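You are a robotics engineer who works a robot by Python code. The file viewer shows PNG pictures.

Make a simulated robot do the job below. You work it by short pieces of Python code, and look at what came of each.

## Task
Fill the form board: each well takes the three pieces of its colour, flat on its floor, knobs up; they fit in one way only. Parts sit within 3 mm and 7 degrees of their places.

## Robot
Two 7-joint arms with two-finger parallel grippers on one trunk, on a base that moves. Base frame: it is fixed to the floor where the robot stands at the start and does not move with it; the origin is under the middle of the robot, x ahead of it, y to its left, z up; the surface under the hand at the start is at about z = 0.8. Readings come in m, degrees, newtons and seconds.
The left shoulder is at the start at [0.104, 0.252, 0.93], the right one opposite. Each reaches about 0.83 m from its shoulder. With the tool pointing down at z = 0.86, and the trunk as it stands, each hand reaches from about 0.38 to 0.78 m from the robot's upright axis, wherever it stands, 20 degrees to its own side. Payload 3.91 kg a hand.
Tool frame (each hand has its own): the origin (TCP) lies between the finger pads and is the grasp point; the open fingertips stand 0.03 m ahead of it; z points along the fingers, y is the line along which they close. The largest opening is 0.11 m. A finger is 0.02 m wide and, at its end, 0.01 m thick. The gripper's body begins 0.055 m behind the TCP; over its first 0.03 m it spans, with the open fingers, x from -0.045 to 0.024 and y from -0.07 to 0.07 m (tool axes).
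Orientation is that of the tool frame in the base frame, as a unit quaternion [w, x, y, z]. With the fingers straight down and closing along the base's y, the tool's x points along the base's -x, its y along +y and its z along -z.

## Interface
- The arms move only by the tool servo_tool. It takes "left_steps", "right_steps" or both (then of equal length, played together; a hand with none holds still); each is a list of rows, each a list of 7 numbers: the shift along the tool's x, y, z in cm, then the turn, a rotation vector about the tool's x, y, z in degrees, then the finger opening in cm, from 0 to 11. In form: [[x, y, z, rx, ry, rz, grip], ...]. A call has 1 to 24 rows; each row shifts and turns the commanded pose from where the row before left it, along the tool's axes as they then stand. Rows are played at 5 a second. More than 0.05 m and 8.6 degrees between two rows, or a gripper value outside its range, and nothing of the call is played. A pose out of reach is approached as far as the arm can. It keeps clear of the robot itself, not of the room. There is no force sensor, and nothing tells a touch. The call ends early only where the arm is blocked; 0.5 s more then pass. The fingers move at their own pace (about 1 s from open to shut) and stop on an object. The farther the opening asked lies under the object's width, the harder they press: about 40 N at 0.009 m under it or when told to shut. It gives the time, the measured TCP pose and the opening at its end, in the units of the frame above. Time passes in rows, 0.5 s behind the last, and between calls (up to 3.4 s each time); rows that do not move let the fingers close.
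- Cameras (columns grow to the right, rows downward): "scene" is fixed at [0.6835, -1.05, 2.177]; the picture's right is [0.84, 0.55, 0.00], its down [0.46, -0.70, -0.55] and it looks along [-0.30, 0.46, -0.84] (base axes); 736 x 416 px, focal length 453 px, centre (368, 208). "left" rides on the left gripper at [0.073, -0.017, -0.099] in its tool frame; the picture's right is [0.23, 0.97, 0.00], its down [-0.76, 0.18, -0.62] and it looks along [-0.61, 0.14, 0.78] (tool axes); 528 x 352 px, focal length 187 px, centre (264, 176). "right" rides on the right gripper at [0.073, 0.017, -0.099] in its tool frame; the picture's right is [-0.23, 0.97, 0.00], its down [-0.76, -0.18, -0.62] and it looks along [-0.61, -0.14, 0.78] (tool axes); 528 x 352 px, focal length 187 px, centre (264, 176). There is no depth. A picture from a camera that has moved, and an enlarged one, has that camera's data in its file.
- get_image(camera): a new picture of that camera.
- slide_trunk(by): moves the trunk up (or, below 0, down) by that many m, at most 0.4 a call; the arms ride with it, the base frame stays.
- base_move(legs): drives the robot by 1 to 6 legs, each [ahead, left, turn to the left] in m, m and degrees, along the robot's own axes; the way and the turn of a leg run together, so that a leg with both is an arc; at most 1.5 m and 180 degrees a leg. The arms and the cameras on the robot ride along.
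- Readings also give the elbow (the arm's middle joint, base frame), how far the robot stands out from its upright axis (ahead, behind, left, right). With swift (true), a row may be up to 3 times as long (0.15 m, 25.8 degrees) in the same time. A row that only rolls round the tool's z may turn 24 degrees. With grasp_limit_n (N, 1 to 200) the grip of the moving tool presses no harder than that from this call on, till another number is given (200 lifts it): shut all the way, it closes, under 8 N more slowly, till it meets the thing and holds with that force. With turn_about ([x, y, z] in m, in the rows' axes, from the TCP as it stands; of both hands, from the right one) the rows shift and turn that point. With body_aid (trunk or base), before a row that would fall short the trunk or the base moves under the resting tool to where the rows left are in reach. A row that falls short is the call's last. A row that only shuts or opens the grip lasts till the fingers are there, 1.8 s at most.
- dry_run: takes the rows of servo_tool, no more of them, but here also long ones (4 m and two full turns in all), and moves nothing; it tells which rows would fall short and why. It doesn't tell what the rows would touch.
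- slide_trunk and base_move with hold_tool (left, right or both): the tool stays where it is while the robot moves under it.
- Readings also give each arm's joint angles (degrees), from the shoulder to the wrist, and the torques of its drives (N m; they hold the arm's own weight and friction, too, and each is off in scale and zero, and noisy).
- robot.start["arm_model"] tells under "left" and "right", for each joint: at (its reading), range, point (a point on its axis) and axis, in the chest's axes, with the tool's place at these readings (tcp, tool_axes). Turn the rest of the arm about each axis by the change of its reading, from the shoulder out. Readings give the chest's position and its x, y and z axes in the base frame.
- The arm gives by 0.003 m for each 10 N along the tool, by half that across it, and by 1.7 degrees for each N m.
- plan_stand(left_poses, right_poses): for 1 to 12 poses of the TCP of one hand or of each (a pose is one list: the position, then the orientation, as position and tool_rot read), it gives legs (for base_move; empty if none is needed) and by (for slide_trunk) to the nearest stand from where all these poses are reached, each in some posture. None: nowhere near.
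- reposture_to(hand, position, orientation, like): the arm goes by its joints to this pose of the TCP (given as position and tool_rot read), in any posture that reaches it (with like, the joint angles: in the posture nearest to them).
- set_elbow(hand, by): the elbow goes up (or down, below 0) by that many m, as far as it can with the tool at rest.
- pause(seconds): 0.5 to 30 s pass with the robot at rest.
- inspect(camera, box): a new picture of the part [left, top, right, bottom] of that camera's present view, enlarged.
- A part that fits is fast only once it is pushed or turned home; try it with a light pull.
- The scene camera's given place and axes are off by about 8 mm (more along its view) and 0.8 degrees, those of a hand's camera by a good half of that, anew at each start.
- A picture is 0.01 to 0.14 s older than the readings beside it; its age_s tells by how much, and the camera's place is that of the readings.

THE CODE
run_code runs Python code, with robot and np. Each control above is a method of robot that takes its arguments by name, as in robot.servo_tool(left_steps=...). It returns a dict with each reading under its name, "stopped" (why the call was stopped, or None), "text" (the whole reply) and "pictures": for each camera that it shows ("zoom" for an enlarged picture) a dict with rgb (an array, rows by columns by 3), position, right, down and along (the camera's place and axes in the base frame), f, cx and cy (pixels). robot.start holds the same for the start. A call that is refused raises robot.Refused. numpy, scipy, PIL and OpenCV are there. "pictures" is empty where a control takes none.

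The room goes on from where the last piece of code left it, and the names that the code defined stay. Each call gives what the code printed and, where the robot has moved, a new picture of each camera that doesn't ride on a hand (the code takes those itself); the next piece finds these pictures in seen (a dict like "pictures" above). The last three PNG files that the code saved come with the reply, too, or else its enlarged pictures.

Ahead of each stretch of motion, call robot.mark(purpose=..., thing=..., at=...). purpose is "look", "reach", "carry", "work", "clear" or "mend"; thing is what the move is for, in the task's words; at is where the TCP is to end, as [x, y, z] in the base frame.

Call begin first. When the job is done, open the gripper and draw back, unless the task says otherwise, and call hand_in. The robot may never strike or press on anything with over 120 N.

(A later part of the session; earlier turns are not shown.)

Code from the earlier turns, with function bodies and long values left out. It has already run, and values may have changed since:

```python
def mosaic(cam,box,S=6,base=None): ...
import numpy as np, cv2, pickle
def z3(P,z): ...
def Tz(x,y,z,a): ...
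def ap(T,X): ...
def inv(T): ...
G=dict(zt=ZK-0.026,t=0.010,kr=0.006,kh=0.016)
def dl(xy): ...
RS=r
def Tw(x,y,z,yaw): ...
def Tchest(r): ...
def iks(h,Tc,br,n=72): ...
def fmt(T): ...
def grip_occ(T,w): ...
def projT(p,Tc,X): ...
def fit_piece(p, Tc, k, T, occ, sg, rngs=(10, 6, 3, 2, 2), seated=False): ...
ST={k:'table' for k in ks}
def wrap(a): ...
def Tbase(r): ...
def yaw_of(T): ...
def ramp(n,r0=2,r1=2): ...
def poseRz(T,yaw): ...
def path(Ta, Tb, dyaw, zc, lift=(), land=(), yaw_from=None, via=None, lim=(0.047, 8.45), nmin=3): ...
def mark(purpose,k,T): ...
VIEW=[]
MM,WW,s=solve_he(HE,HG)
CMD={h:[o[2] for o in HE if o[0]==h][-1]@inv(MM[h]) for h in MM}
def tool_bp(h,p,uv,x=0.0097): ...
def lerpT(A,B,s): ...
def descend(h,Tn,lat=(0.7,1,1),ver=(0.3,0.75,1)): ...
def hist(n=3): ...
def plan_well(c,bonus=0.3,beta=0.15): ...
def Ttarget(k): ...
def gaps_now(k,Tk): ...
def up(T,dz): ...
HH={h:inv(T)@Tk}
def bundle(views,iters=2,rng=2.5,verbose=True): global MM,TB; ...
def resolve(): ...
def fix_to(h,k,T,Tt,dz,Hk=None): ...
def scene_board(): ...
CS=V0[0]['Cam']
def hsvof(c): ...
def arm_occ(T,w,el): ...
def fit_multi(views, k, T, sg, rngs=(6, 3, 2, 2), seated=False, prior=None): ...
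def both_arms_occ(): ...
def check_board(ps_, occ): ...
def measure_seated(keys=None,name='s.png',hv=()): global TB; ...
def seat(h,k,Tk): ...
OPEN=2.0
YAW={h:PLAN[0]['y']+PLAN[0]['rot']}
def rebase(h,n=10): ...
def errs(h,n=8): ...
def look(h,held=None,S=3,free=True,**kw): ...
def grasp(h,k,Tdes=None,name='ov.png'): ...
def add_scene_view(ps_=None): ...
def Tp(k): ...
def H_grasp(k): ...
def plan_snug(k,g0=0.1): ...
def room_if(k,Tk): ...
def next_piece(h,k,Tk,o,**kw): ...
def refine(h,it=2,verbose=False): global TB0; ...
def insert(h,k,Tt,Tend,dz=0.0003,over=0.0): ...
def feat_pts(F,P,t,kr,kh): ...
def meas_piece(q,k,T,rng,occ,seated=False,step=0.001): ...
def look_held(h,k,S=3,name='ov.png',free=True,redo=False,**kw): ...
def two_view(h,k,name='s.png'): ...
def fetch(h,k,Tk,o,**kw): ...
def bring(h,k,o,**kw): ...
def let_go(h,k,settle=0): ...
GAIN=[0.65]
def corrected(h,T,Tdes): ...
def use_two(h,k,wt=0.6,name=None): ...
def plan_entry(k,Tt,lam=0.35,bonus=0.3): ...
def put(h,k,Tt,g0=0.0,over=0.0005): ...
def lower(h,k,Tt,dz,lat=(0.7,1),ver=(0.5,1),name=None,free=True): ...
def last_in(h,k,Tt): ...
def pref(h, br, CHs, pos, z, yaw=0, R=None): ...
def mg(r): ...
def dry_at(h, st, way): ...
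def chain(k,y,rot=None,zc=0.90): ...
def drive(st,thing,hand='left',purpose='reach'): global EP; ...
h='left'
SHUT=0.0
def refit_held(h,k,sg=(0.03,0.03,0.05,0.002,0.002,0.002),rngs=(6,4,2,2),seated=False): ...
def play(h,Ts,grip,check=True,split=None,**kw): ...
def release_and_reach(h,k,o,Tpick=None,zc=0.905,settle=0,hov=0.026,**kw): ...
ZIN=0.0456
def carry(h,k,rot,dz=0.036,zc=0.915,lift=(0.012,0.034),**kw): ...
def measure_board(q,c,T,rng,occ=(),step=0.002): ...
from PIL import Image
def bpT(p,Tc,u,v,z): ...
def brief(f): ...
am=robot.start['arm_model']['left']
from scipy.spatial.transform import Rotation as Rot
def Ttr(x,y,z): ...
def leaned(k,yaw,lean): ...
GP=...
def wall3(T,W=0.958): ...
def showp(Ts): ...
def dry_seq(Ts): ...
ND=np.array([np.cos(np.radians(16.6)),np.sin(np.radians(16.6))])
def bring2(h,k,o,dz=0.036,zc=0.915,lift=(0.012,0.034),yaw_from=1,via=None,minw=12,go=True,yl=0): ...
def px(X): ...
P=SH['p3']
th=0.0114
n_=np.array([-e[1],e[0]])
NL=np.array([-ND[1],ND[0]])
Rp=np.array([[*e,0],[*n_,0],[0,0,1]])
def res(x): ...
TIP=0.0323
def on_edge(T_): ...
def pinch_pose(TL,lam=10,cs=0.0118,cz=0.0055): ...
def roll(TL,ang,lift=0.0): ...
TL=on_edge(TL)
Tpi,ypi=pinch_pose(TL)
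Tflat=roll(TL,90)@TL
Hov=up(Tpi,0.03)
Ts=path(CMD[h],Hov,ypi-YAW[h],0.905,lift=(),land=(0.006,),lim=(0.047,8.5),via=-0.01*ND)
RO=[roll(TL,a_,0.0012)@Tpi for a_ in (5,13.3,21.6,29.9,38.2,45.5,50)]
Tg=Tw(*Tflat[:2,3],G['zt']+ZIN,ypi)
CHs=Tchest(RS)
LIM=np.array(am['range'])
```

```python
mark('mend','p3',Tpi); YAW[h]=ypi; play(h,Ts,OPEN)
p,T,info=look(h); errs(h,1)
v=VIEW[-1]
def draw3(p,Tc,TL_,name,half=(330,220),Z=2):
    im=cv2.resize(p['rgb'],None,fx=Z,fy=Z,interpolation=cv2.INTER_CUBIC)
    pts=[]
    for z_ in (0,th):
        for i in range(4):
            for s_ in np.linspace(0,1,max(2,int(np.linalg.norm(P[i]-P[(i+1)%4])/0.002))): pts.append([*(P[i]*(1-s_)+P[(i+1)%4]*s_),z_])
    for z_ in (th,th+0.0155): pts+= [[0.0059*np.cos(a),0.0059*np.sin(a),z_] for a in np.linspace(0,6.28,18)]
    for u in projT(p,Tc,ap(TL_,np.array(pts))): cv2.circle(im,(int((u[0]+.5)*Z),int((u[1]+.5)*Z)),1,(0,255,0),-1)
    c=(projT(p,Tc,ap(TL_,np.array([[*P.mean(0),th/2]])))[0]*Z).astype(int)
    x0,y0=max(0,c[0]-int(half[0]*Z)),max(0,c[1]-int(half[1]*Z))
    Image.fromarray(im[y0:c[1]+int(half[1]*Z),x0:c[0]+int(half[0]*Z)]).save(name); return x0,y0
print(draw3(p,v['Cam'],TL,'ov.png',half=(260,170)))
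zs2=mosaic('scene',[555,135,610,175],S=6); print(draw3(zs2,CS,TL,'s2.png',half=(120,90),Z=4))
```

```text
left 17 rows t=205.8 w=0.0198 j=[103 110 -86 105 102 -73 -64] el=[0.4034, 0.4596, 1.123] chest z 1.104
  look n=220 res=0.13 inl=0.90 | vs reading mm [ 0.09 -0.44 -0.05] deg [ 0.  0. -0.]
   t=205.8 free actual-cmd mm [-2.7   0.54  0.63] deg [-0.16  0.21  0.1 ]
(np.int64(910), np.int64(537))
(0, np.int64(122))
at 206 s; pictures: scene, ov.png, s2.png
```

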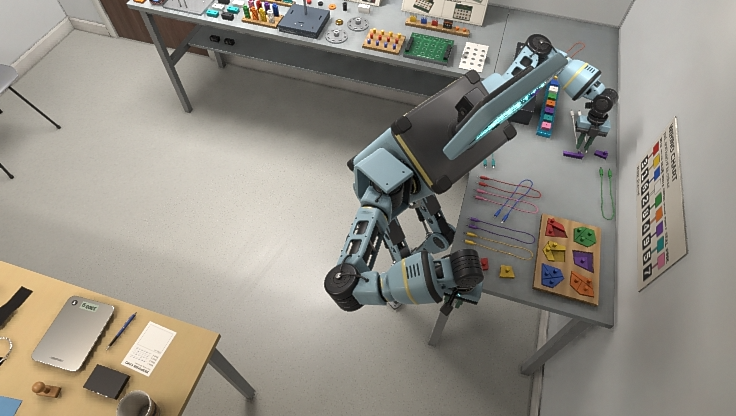

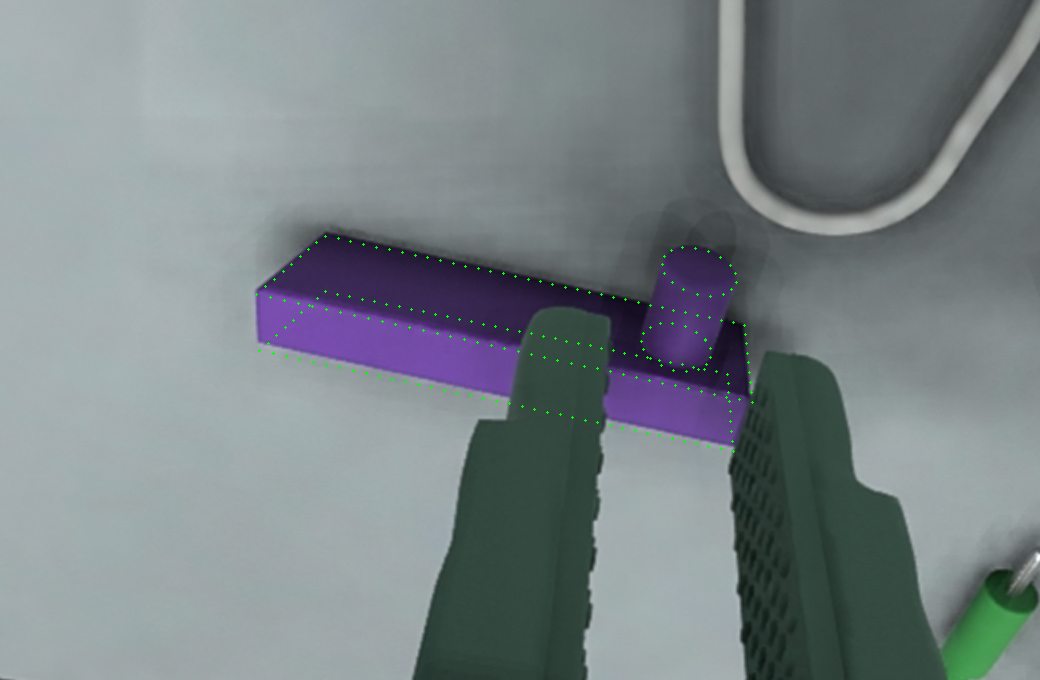

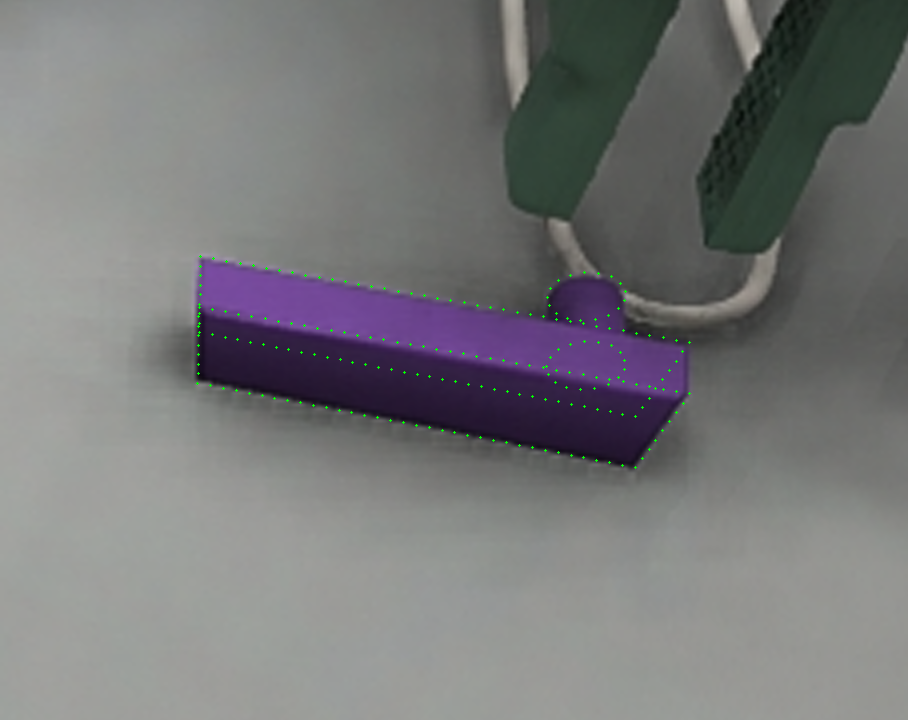

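```python
Tpi,ypi=pinch_pose(TL,10,0.0126,0.0056)
Li=np.array([bpT(p,v['Cam'],(u+910+.5)/2-.5,(w+537+.5)/2-.5,G['zt']+0.0015) for u,w in [(732,60),(735,160),(760,200),(800,220),(840,225),(890,213),(930,185)]])
print(np.round(ap(inv(Tpi),Li)*1000,1))
Tn=corrected(h,T,Tpi); print(fmt(inv(Tpi)@Tn)); brief(corrected); brief(descend); brief(rebase)
```

```text
[[32.9 -3.  30.7]
 [18.4  1.5 33.2]
 [12.9  7.1 34.2]
 [11.1 14.1 34.5]
 [11.8 20.4 34.4]
 [15.7 27.1 33.7]
 [21.7 31.1 32.6]]
mm [-1.08  2.03  0.79] deg [-0.23  0.08  0.14]
corrected (h, T, Tdes) 
3: 
4: Tdes inv T (1) @ CMD h [] @ ->full, T None 3 build_slice2 3 build_tuple2 [] CMD h [] None 3 build_slice2 3 build_tuple2 [] - ->e 
5: VIEW get_iter v build_list0 get_iter for_iter ->v, v 'h' [] h bool(==) pop_jump_if_true jump_backward v .get 'ep' 0 (2) EP bool(==) pop_jump_if_true jump_backward np .linalg .norm v 'T' [] None 3 build_slice2 3 build_tuple2 [] T None 3 build_slice2 3 build_tuple2 [] - (1) 0.2 bool(<) pop_jump_if_true jump_backward abs v 'T' [] (2, 3) [] v 'cmd' [] (2, 3) [] - (1) 0.001 bool(<) pop_jump_if_true jump_backward v 'T' [] None 3 build_slice2 3 build_tuple2 [] v 'cmd' [] None 3 build_slice2 3 build_tuple2 [] - list_append jump_backward end_for ->near ->v 
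6: near pop_jump_if_false np .sum near 0 (2) len near (1) 1 + / jump_forward np .zeros 3 (1) ->m_ 
7: full None 3 build_slice2 3 build_tuple2 [] 1 GAIN 0 [] - e, m_ - * += ->[] full return_value 
None: 
5: ->v reraise
descend (h, Tn, lat=(0.7, 1, 1), ver=(0.3, 0.75, 1)) 
8: 
9: CMD h [] ->A build_list0 ->out 
10: zip lat, ver (2) get_iter for_iter unpack_sequence ->a, b 
11: lerpT A, Tn a (3) ->T_, A (2, 3) [] Tn (2, 3) [] A (2, 3) [] - b * + T_ (2, 3) ->[] out .append T_ (1) jump_backward 
10: end_for 
12: out return_value
rebase (h, n=10) make_cell make_cell 
2: 
3: VIEW get_iter v build_list0 get_iter for_iter ->v, v 'h' [] h bool(==) pop_jump_if_true jump_backward v .get 'free' True (2) pop_jump_if_true jump_backward v .get 'ep' 0 (2) EP bool(==) pop_jump_if_true jump_backward v list_append jump_backward end_for ->v n unary_negative None binary_slice ->vs 
4: vs pop_jump_if_true return_const 
5: np .mean vs get_iter v build_list0 get_iter for_iter ->v, v 'T' [] None 3 build_slice2 3 build_tuple2 [] list_append jump_backward end_for ->v 0 (2) ->c Tz build_list0 c list_extend 0 list_append (6) (0) ->A 
6: least_squares A vs build_tuple2 <code object <lambda> at 0x55a657352420, file "<string>", line 6> make_function set_function_attribute np .zeros 6 (1) 0.001 ('x_scale',) (3) ->s 
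7: A se3 s .x (1) @ inv A (1) @ ->Wc, Wc CMD h [] @ CMD h ->[] 
8: VIEW get_iter for_iter ->v 
9: v 'h' [] h bool(==) pop_jump_if_true jump_backward v .get 'ep' 0 (2) EP bool(==) pop_jump_if_true jump_backward Wc, v 'cmd' [] @ v 'cmd' ->[] jump_backward 
8: end_for return_const 
None: 
3: ->v reraise 
None: 
5: ->v reraise
at 206 s; pictures: none, as the robot has not moved
```

```python
Tpi,ypi=pinch_pose(TL,10,0.0122,0.0058)
GAIN[0]=1.0; Tn=corrected(h,T,Tpi); GAIN[0]=0.7
Td=descend(h,Tn,lat=(0.7,1,1,1),ver=(0.3,0.68,0.92,1))
play(h,Td+[Td[-1]],[OPEN]*4+[SHUT])
p,T,info=look(h,free=False); v=VIEW[-1]; print('vs pinch',fmt(inv(Tpi)@T),RS['left_width'],RS['left_joint torques'])
draw3(p,v['Cam'],TL,'ov.png',half=(260,170))
zs2=mosaic('scene',[555,135,610,175],S=6); draw3(zs2,CS,TL,'s2.png',half=(120,90),Z=4)
```

```text
left 5 rows t=207.3 w=0.0102 j=[101 109 -90 104 101 -67 -65] el=[0.4131, 0.4603, 1.1181] chest z 1.104
  look n=216 res=0.14 inl=0.90 | vs reading mm [-0.54  0.37 -0.33] deg [ 0.   -0.01 -0.  ]
vs pinch mm [0.48 1.71 1.15] deg [-0.45  0.12  0.06] 0.0102 [1.92, 5.84, 7.48, 0.16, 0.19, -0.32, 0.1]
at 207 s; pictures: scene, ov.png, s2.png
```

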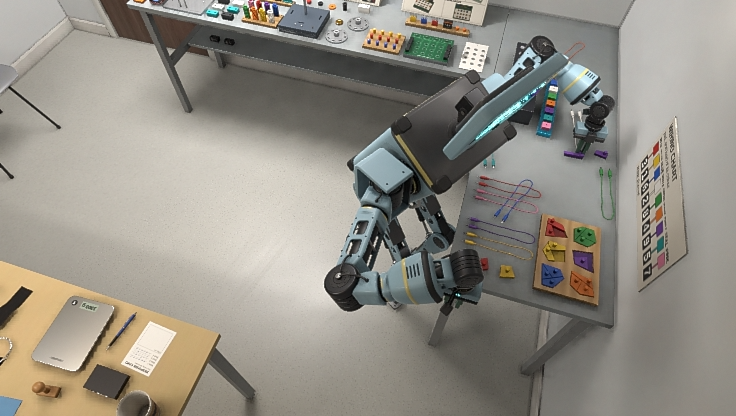

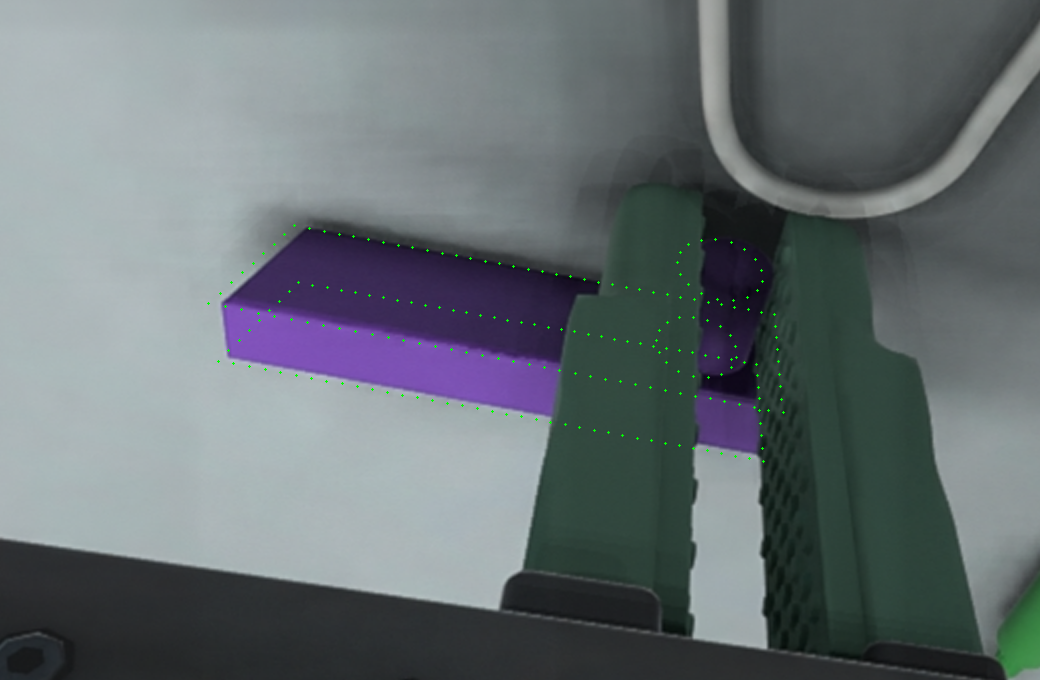

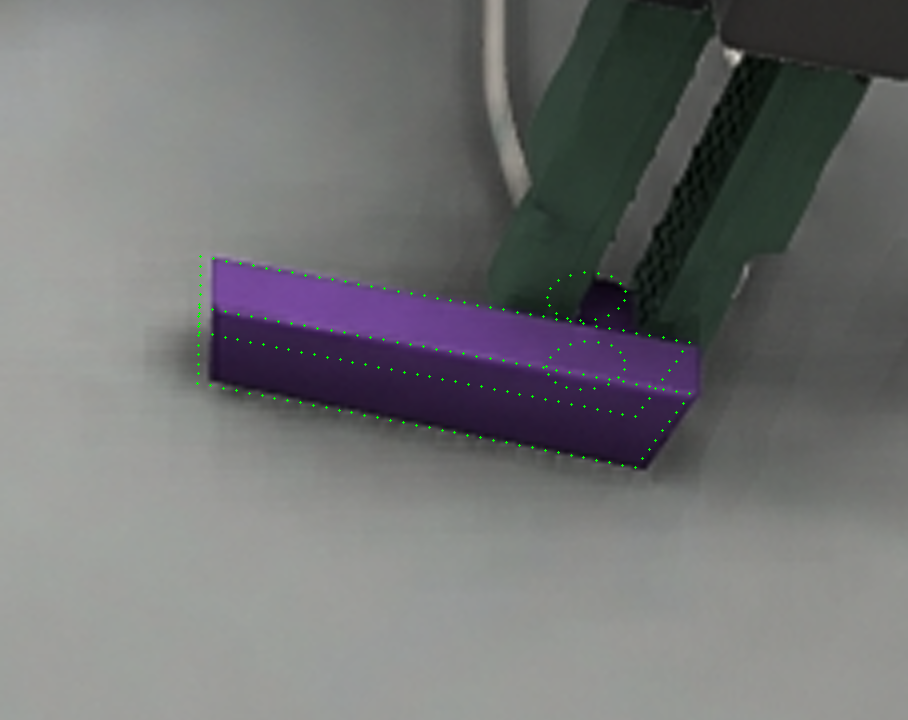

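```python
Hs=inv(T)@Ttr(*(0.0017*ND),0)@TL
Off=CMD[h]@inv(T); off=CMD[h][:3,3]-T[:3,3]; dR=inv(T)@CMD[h]; dR[:3,3]=0
RO=[Ttr(*off)@roll(TL,a_,l_)@T@dR for a_,l_ in ((4,0.0015),(12,0.002),(20.3,0.002),(28.6,0.002),(36.9,0.002),(45,0.0018),(50,0.0015))]
play(h,RO,SHUT)
p,T,info=look(h,free=False); v=VIEW[-1]; errs(h,1)
TL2=T@Hs; print(np.round(ap(TL2,z3(P,0))[:,2]-G['zt'],4),np.degrees(np.arcsin(TL2[2,2])))
draw3(p,v['Cam'],TL2,'ov.png',half=(260,170))
zs2=mosaic('scene',[555,135,610,175],S=6); draw3(zs2,CS,TL2,'s2.png',half=(120,90),Z=4)
```

```text
left 7 rows t=209.1 w=0.0102 j=[  92   86  -78  114   62 -110  -30] el=[0.529, 0.4358, 1.0721] chest z 1.104
  look n=108 res=0.37 inl=0.72 | vs reading mm [ 0.16  1.05 -0.02] deg [-0.02  0.    0.  ]
   t=209.1 touch actual-cmd mm [0.21 3.   1.01] deg [ 0.12 -0.12 -0.09]
[0.0031 0.0144 0.0154 0.003 ] 50.03649973370967
at 209 s; pictures: scene, ov.png, s2.png
```

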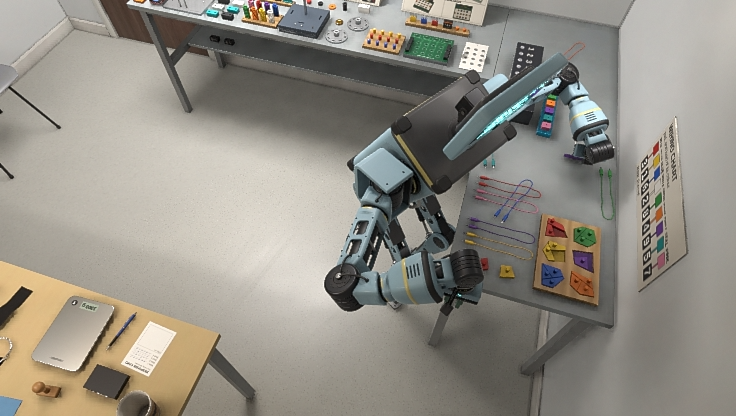

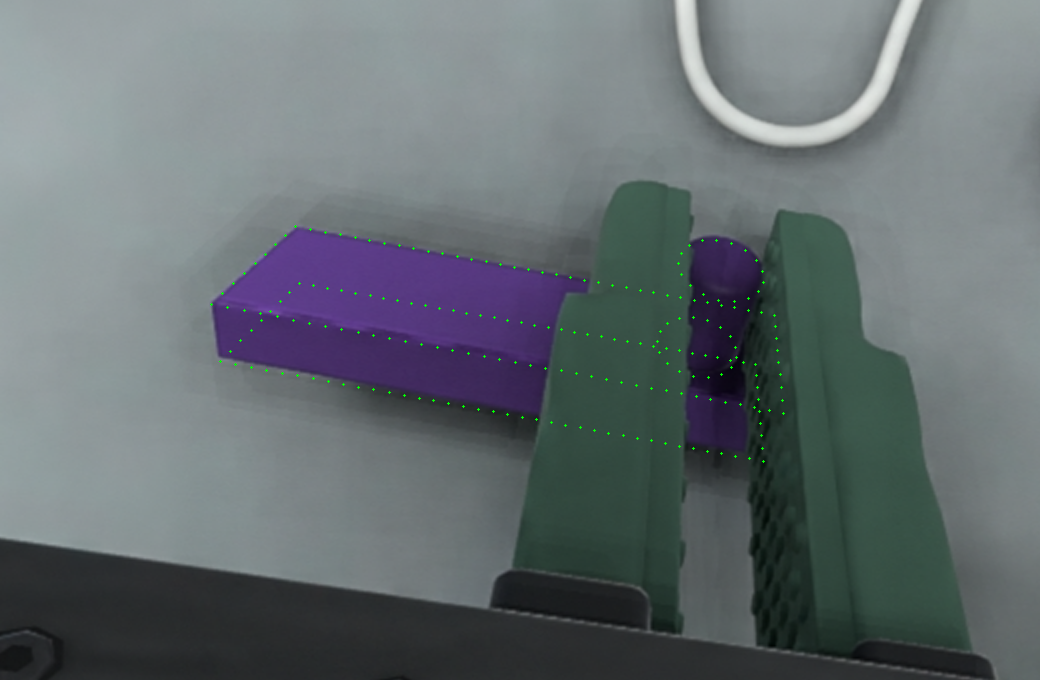

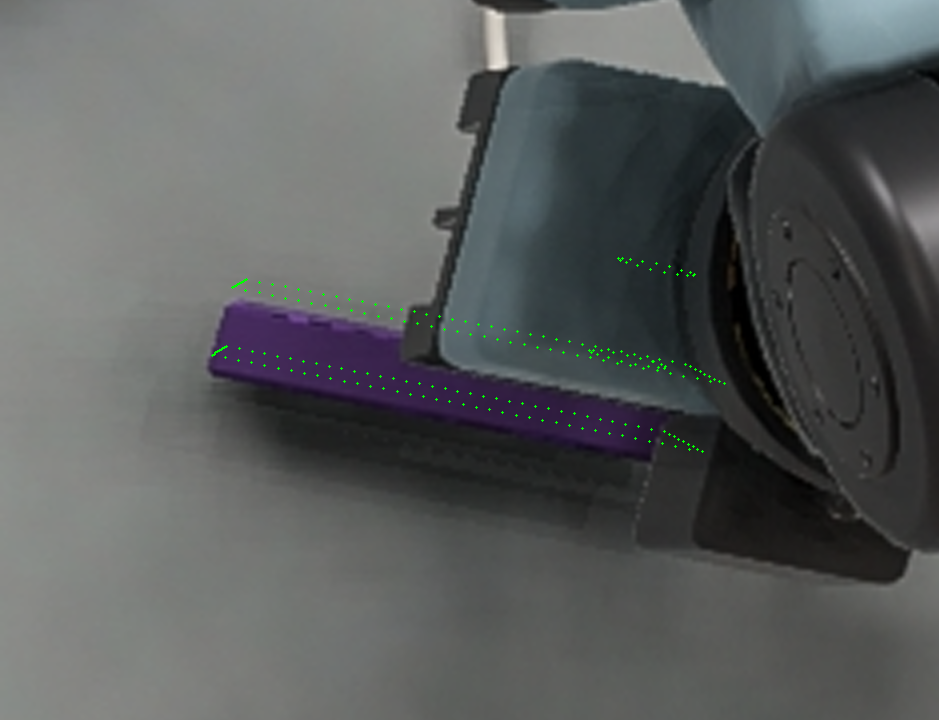

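```python
A=up(CMD[h],-0.0018)
play(h,[A,A.copy()],[SHUT,OPEN],check=False)
p,T,info=look(h); v=VIEW[-1]
Tflat=Ttr(*(0.0017*ND),0)@roll(TL,90)@TL
draw3(p,v['Cam'],Tflat,'ov.png',half=(260,170))
zs2=mosaic('scene',[555,135,610,175],S=6); draw3(zs2,CS,Tflat,'s2.png',half=(120,90),Z=4)
brief(Tp); brief(refine); brief(look)
```

```text
left 2 rows t=209.8 w=0.0203 j=[  92   86  -78  113   62 -110  -30] el=[0.529, 0.4358, 1.0721] chest z 1.104
  look n=95 res=0.15 inl=0.75 | vs reading mm [ 0.9   0.86 -0.  ] deg [-0.02  0.01 -0.02]
Tp (k) 
5: 
6: ST k [] 'seated' bool(!=) pop_jump_if_false Tz build_list0 PO k [] None 2 binary_slice list_extend G 'zt' [] list_append PO k [] 2 [] list_append (6) (0) return_value 
7: TB Tz build_list0 SP k [] None 2 binary_slice list_extend G 'hs' [] list_append SP k [] 2 [] list_append (6) (0) @ return_value
refine (h, it=2, verbose=False) 
2: 
4: bundle V0 VIEW + SV + it, verbose ('verbose',) (3) resolve (0) rebase h (1) VIEW -1 [] ->v 
5: print '  G' GK get_iter a build_map0 get_iter for_iter ->a, a round G a [] 1000 * 2 (2) map_add jump_backward end_for ->a (2) 
6: v 'held' [] pop_jump_if_false v 'held' [] 1 [] HH h ->[] print '  in hand' HH h [] None 3 build_slice2 3 build_tuple2 [] 1000 * (2) 
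7: v 'T' [] return_value 
None: 
5: ->a reraise
look (h, held=None, S=3, free=True, **kw) 
13: 
14: snap h, S (2) ->p tool_read RS h, p (3) ->Tr inv WW 0 [] (1) Tr @ ->Tg RS h '_width' + [] ->w 
15: dict dict (8, 4, 2.5, 2) 0.0006 0.08 ('rngs', 'sp', 'sr') (3) build_tuple1 build_map0 kw dict_merge (1) ->kw 
16: locate p, h Tg, w build_tuple4 'held' held build_map1 kw dict_merge (1) unpack_sequence ->T, info 
17: print '  look n=%d res=%.2f inl=%.2f | vs reading %s' info 'n' [] info 'res' [] info .get 'inl' 0 (2) fmt inv Tg (1) T @ (1) build_tuple4 % (1) 
18: VIEW .append dict () build_map0 'h' h map_add 'p' p map_add 'T' T map_add 'Cam' T MM h [] @ map_add 'Tr' Tr map_add 'w' w map_add 'held' held map_add 'ST' dict ST (1) map_add 'SP' SP .items (0) get_iter k v build_map0 get_iter for_iter unpack_sequence ->k, v k, v .copy (0) map_add jump_backward end_for ->v ->k map_add 'cmd' CMD h [] .copy (0) map_add 'n' info 'n' [] map_add 't' RS 'time_s' [] map_add 'free' free map_add 'ep' EP map_add 'q' RS h '_joint angles' + [] map_add 'tq' RS h '_joint torques' + [] map_add (1) (1) 
19: p, T info build_tuple3 return_value 
None: 
18: ->v ->k reraise
at 210 s; pictures: scene, ov.png, s2.png
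```

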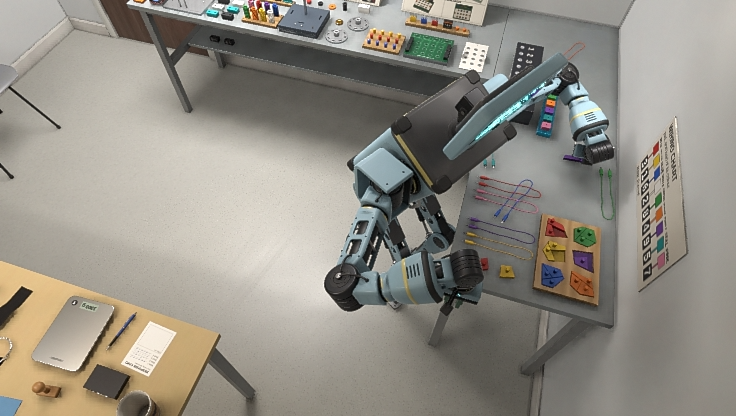

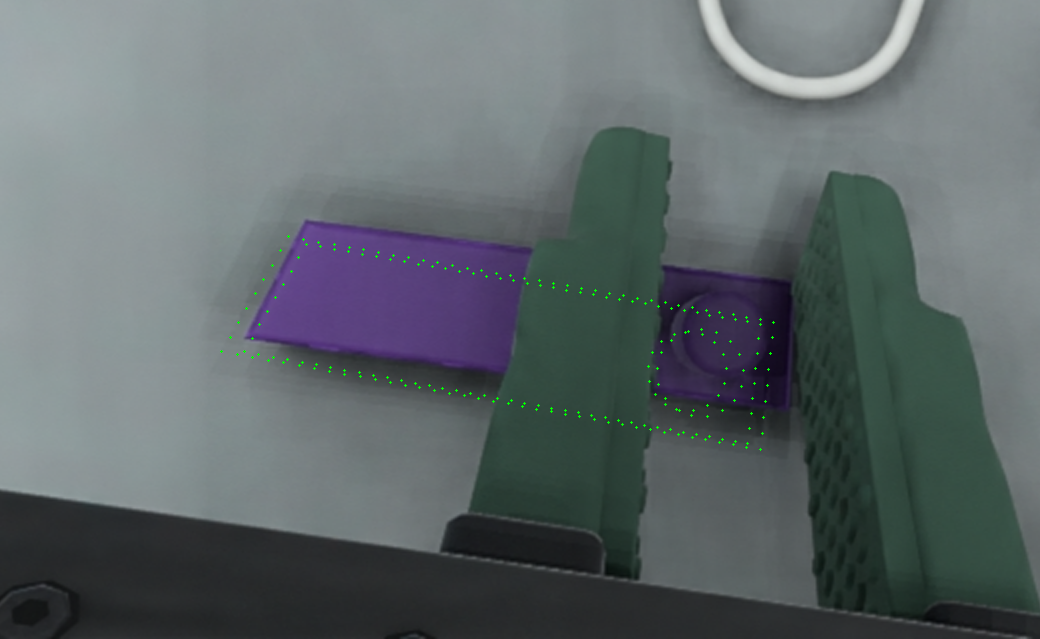

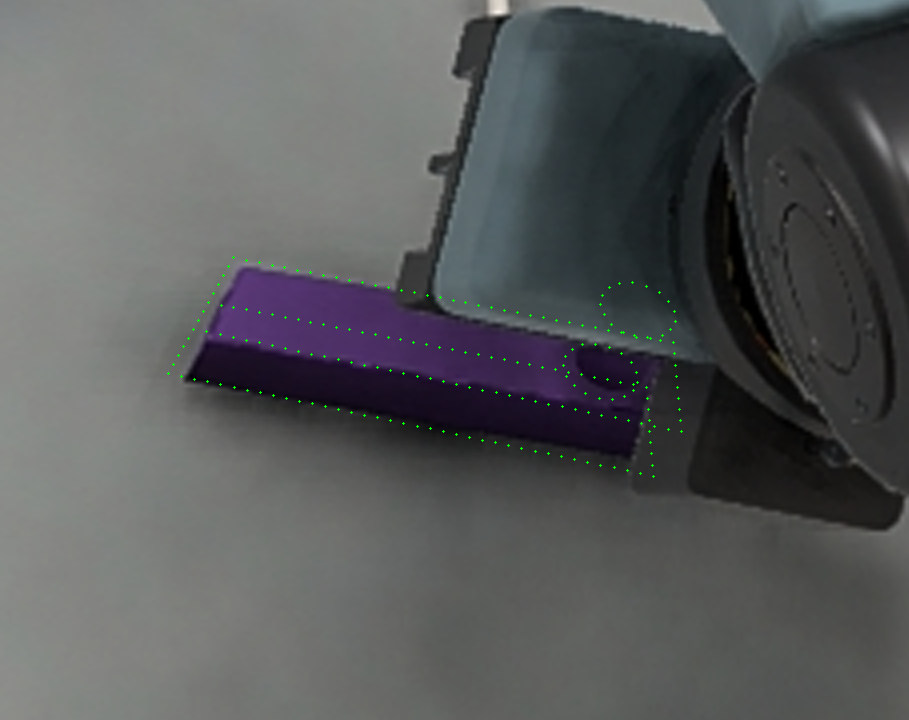

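```python
Tk0=Ttr(*(0.0035*ND+0.005*NL),0)@Tflat
Tk0=Tz(*Tk0[:2,3],G['zt'],np.arctan2(Tk0[1,0],Tk0[0,0]))
Tk,fi=fit_piece(p,T@MM[h],'p3',Tk0,grip_occ(T,v['w']),[0.006,0.006,0.1,0.003,0.003,0.0002],rngs=(20,12,6,3,2,2))
print(fi['n'],fi['res'],dl(Tk[:2,3]),fmt(inv(Tk0)@Tk))
draw3(p,v['Cam'],Tk,'ov0.png',half=(260,170))
assert fi['res']<0.5 and fi['n']>80
TF=Tz(*Tk[:2,3],G['zt'],np.arctan2(Tk[1,0],Tk[0,0]))
Tg=Tw(*TF[:2,3],G['zt']+ZIN,YAW[h])
tipA=T@Ttr(0,0,TIP); tipB=up(Tg,0.006)@Ttr(0,0,TIP)
off=CMD[h][:3,3]-T[:3,3]; dR=inv(T)@CMD[h]; dR[:3,3]=0
U=[]
for s_ in (0.12,0.33,0.54,0.75,0.92,1.0):
    t=lerpT(tipA,tipB,s_); tilt=np.arccos(-t[2,2]); t[2,3]=max(t[2,3],G['zt']+0.0114+0.010*np.sin(tilt)+0.005)
    U.append(Ttr(*(off*(1-0.5*s_)))@t@Ttr(0,0,-TIP)@dR); print(np.round(dl(t[:2,3]),4),round((t[2,3]-G['zt'])*1000,1),round(np.degrees(tilt),1))
print(off)
mark('mend','p3',Tg); play(h,U,OPEN)
p,T,info=look(h); v=VIEW[-1]; errs(h,1)
Tk,fi=fit_piece(p,T@MM[h],'p3',TF,grip_occ(T,v['w']),[0.004,0.004,0.05,0.003,0.003,0.0002],rngs=(14,8,4,2,2))
print(fi['n'],fi['res'],dl(Tk[:2,3]),fmt(inv(TF)@Tk),'in tool',(inv(T)@Tk)[:3,3]*1000)
draw3(p,v['Cam'],Tk,'ov.png',half=(260,170))
```

```text
119 0.3954070987216228 [0.8127 0.1594] mm [-0.79  1.78  0.15] deg [0.14 0.09 2.88]
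[0.8116 0.1741] 22.5 35.3
[0.8119 0.1706] 21.8 26.8
[0.8122 0.1671] 21.0 18.4
[0.8124 0.1636] 20.2 10.0
[0.8126 0.1607] 19.6 3.2
[0.8127 0.1594] 19.3 0.0
[ 0.0002 -0.0029 -0.0014]
  left 6 rows t=212.0 w=0.0203 j=[ 99 104 -82 110  90 -76 -50] el=[0.4386, 0.4612, 1.1165] chest z 1.102
  look n=136 res=0.15 inl=0.88 | vs reading mm [-0.02  0.35 -0.65] deg [-0.02  0.01 -0.01]
   t=212.0 free actual-cmd mm [-0.89 -0.04  0.77] deg [ 0.09 -0.09 -0.02]
218 0.17832879394730922 [0.8128 0.156 ] mm [-2.17 -2.63 -0.1 ] deg [-0.12  0.06  0.34] in tool [-2.3315  1.2511 51.7611]
at 212 s; pictures: scene, ov0.png, ov.png
```

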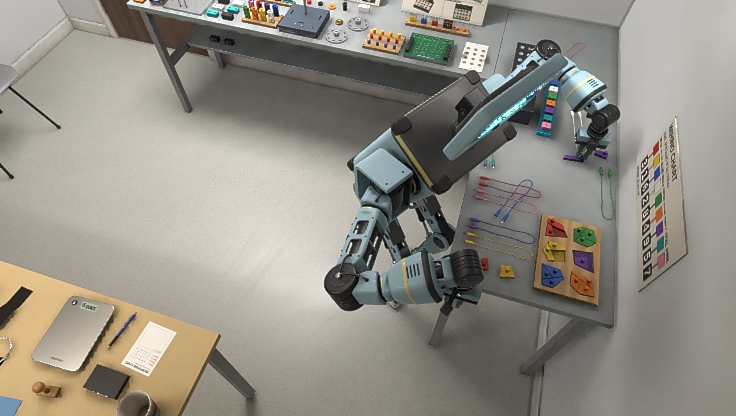

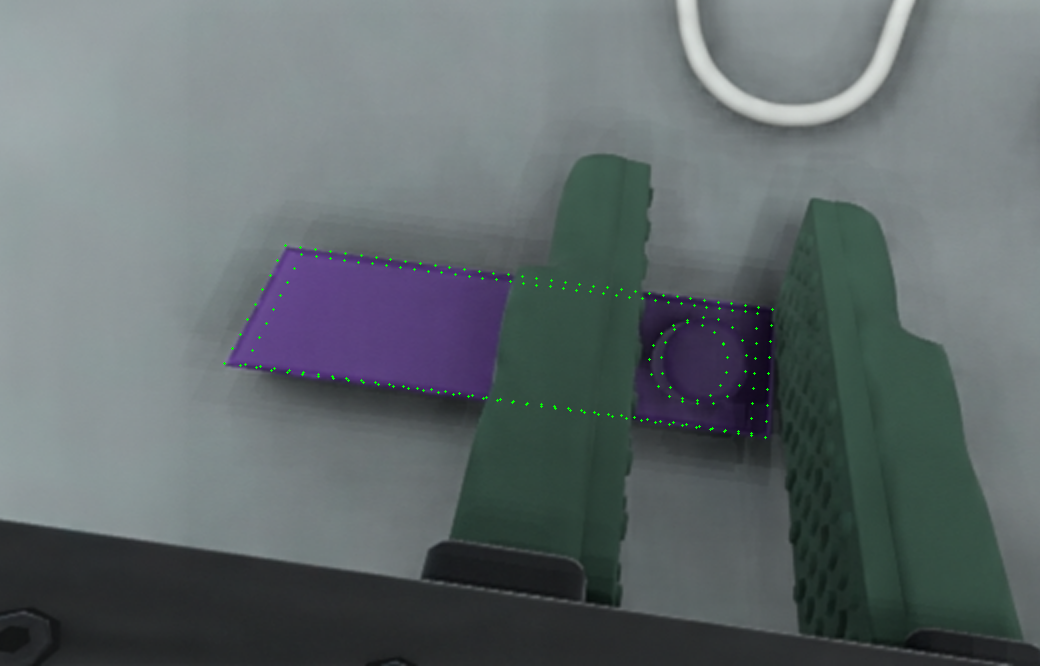

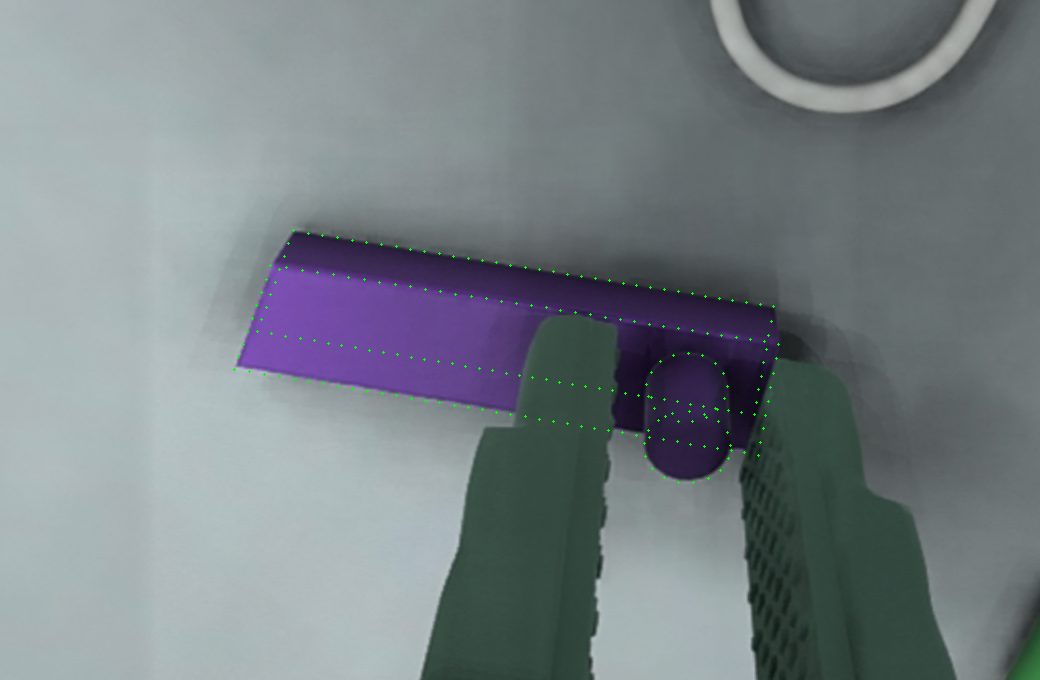

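```python
TF=Tz(*Tk[:2,3],G['zt'],np.arctan2(Tk[1,0],Tk[0,0]))
Tg=Tw(*TF[:2,3],G['zt']+ZIN,YAW[h])
Tn=corrected(h,T,Tg); Td=descend(h,Tn,lat=(0.7,1),ver=(0.6,1))
play(h,Td+[Td[-1]],[OPEN]*2+[SHUT])
k='p3'; ST[k]='held'; H0=inv(Tg)@TF
p,T,info=look(h,held=(k,H0),free=False); v=VIEW[-1]
print('at grasp',fmt(inv(Tg)@T),RS['left_joint torques'][:3])
Tk,fi=fit_piece(p,T@MM[h],k,TF,grip_occ(T,RS[h+'_width']),[0.004,0.004,0.05,0.003,0.003,0.0002])
HH[h]=inv(T)@Tk; v['held']=(k,HH[h].copy()); v['ontable']=True
print('gripped',fmt(inv(TF)@Tk),fi['res'],fi['n'],HH[h][:3,3]*1000)
draw3(p,v['Cam'],Tk,'ov.png',half=(260,170))
Tt=Ttarget(k); rot=wrap(yaw_of(Tt@inv(HH[h]))-YAW[h]); o=dict(k=k,y=YAW[h],rot=rot); print(rot)
Tt=bring2(h,k,o,go=False,yaw_from=2,zc=0.905)
```

```text
left 3 rows t=213.2 w=0.0104 j=[ 98 103 -82 110  90 -75 -50] el=[0.4434, 0.4569, 1.1138] chest z 1.102
  look n=135 res=0.10 inl=0.86 | vs reading mm [-0.59 -0.24 -0.13] deg [-0.01 -0.    0.01]
at grasp mm [-0.33 -0.59  0.34] deg [0.14 0.1  0.  ] [4.42, 6.19, 8.78]
gripped mm [-0.73  0.48 -0.04] deg [ 0.12 -0.11 -0.04] 0.08490114768394538 174 [ 0.1802 -0.1715 45.2975]
  plan p3 wall {'p2': 0.76, 'p3': 0.69} between {'p2p1': 1.06, 'p3p1': 1.26, 'p3p2': 1.07}
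88.9374413494333
  plan p3 wall {'p2': 0.76, 'p3': 0.69} between {'p2p1': 1.06, 'p3p1': 1.26, 'p3p2': 1.07}
  rows 16 wall [ 37 119  28]
   [0.814 0.156] 0.8553 -70.5 [ 72 119  79]
   [0.814 0.156] 0.8773 -70.5 [ 72 119  79]
   [0.815 0.146] 0.8927 -67.6 [ 69 123  78]
   [0.818 0.115] 0.9019 -60.0 [ 61 133  74]
   [0.823 0.075] 0.905 -52.5 [ 53 142  70]
   [0.828 0.035] 0.905 -44.9 [ 47 151  65]
   [ 0.832 -0.005] 0.905 -37.4 [ 42 160  60]
   [ 0.837 -0.045] 0.905 -29.8 [ 39 168  56]
   [ 0.842 -0.086] 0.905 -22.3 [ 37 175  51]
   [ 0.847 -0.126] 0.905 -14.7 [ 37 181  46]
   [ 0.851 -0.166] 0.905 -7.2 [ 37 186  42]
   [ 0.856 -0.206] 0.9044 0.4 [ 39 190  37]
   [ 0.861 -0.246] 0.9023 8.0 [ 42 192  32]
   [ 0.864 -0.274] 0.8998 15.5 [ 48 194  29]
   [ 0.865 -0.283] 0.8986 18.4 [ 46 191  28]
   [ 0.865 -0.283] 0.8916 18.4 [ 46 191  28]
at 213 s; pictures: scene, ov.png
```

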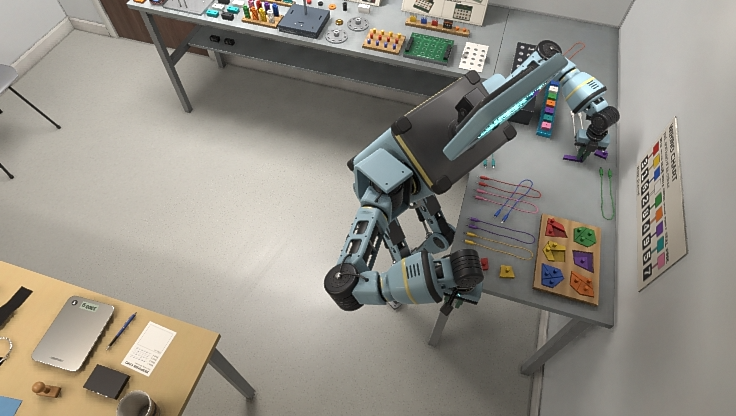

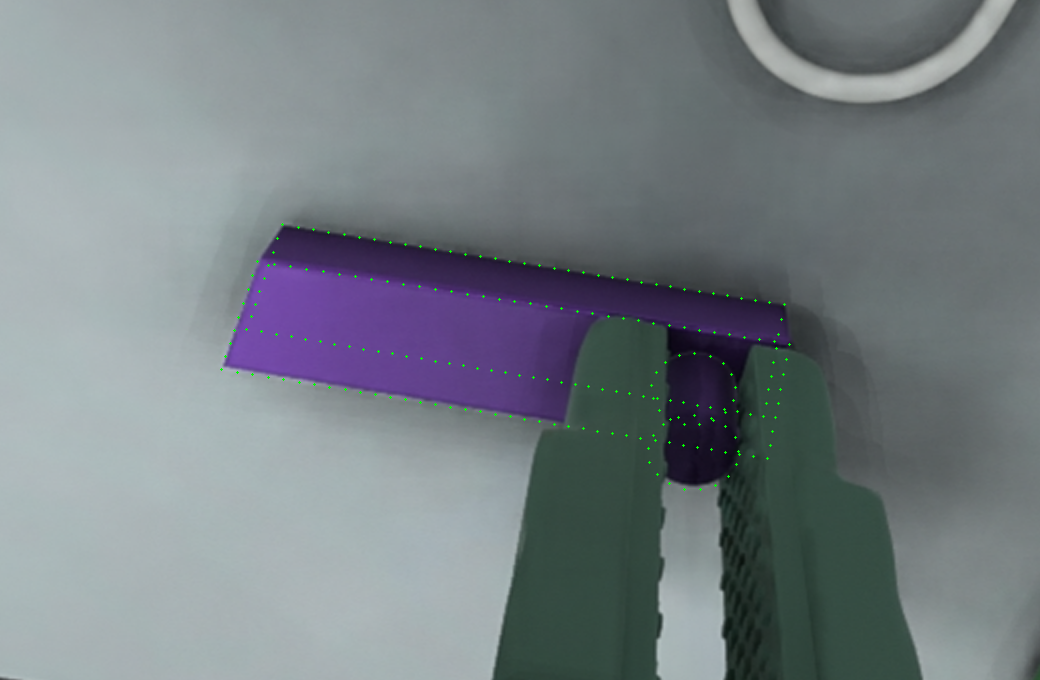

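```python
def bring3(h,k,o,dz=0.036,zc=0.905,lift=(0.012,0.034),yaw_from=2,via=None,minw=12,go=True,lim=(0.037,7.5),yl=0):
    Tt=Ttarget(k); Tb=up(Tt,dz)@inv(HH[h])
    Ts=path(CMD[h],Tb,o['rot'],zc,lift=lift,land=(0.007,),yaw_from=yaw_from,yr=1.3,via=via,lim=lim,yl=yl)
    w=np.array([wall3(T_) for T_ in Ts]); print('  rows',len(Ts),'wall',w.min(0))
    if not go: showp(Ts); return Tt
    assert w.min()>=minw
    YAW[h]+=o['rot']; mark('carry',k,Tt@inv(HH[h])); play(h,Ts,SHUT)
    assert RS[h+'_width']>0.008,'piece lost'
    p,T,Tk,info=look_held(h,k); fix_to(h,k,T,Tt,0); errs(h,1)
    return Tt
Tt=bring3(h,k,o)
```

```text
plan p3 wall {'p2': 0.76, 'p3': 0.69} between {'p2p1': 1.06, 'p3p1': 1.26, 'p3p2': 1.07}
  rows 18 wall [ 37 119  28]
  left 18 rows t=217.8 w=0.0104 j=[110  35 -76  82  80 -96  77] el=[0.7224, 0.2254, 1.0504] chest z 1.105
  look n=174 res=0.11 inl=1.00 | vs reading mm [-0.63 -0.45  0.42] deg [-0.07  0.01 -0.01]
  in hand change mm [0.07 0.06 0.01] deg [-0.07  0.16  0.01] n 175 res 0.13 inl 0.88 gaps {'wall': -0.65, 'p1': 0.72, 'z': [36.05, 36.33]} tq [18.61, 0.78, 8.87, 1.28]
  off target mm [-0.94  1.14 36.1 ] yaw -0.09 tilt [0.03 0.21]
   t=217.8 free actual-cmd mm [-0.84  1.24  0.09] deg [-0.11  0.01 -0.1 ]
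at 218 s; pictures: scene, ov.png
```

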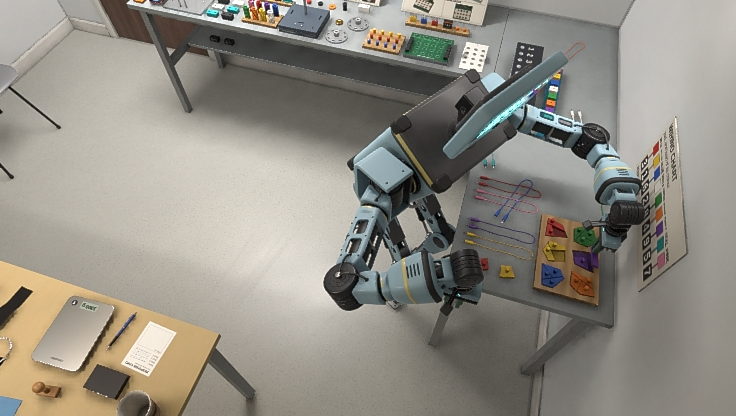

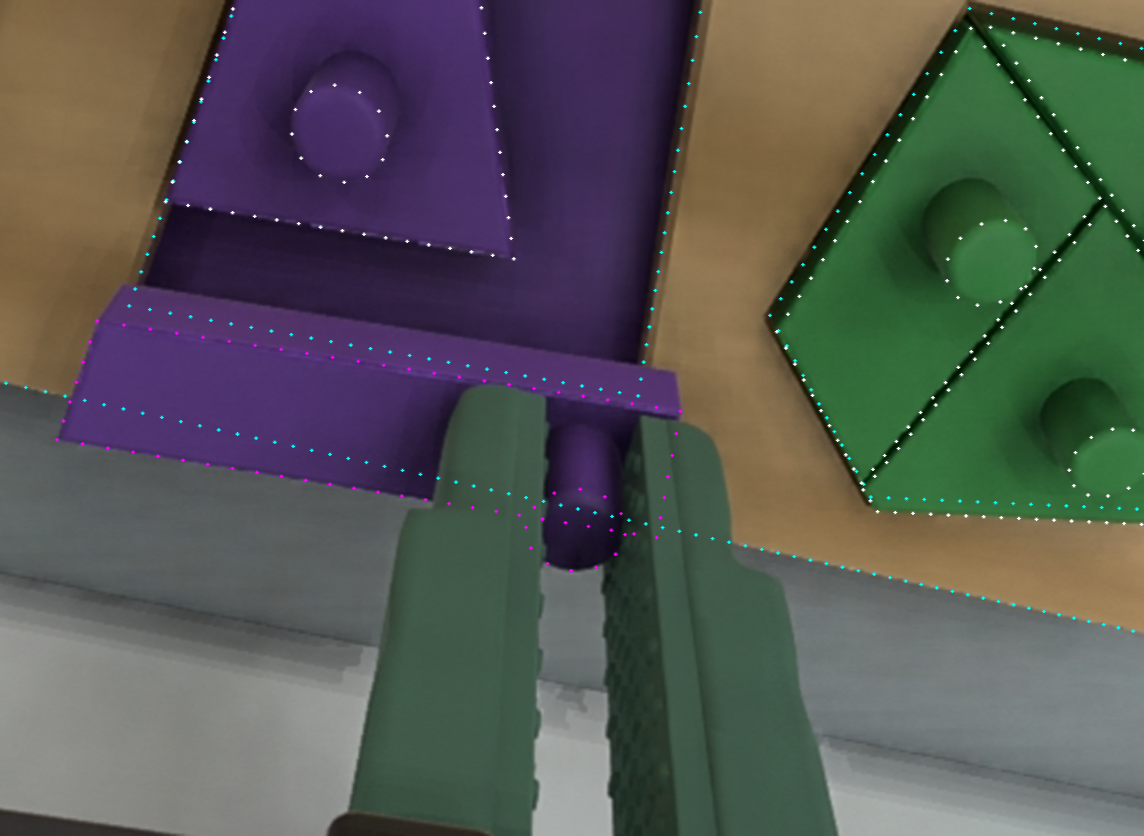

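```python
lower(h,k,Tt,0.014,lat=(0.7,1,1,1),ver=(0.3,0.7,0.92,1)); use_two(h,k,name='s2.png')
```

```text
off target mm [-0.94  1.14 36.1 ] yaw -0.09 tilt [0.03 0.21]
  left 4 rows t=219.0 w=0.0104 j=[108  35 -76  81  79 -94  77] el=[0.7218, 0.2255, 1.0377] chest z 1.105
  look n=187 res=0.12 inl=1.00 | vs reading mm [-0.3  -1.06 -0.23] deg [-0.06  0.02 -0.06]
  in hand change mm [-0.03  0.04  0.02] deg [0.02 0.01 0.12] n 181 res 0.30 inl 0.87 gaps {'wall': 0.58, 'p1': 1.4, 'z': [14.47, 14.78]} tq [18.17, 1.13, 8.83, 1.66]
  off target mm [ 0.09  0.12 14.53] yaw 0.02 tilt [0.06 0.22]
   t=219.0 free actual-cmd mm [-0.46  0.99  0.68] deg [-0.12  0.02 -0.2 ]
  two views [176, 198] [0.32, 0.17] mm [ 0.08 -0.01  0.21] deg [-0.03  0.04 -0.1 ] {'wall': 0.59, 'p1': 1.27, 'z': [14.67, 15.01]}
at 219 s; pictures: scene, ov.png, s2.png
```

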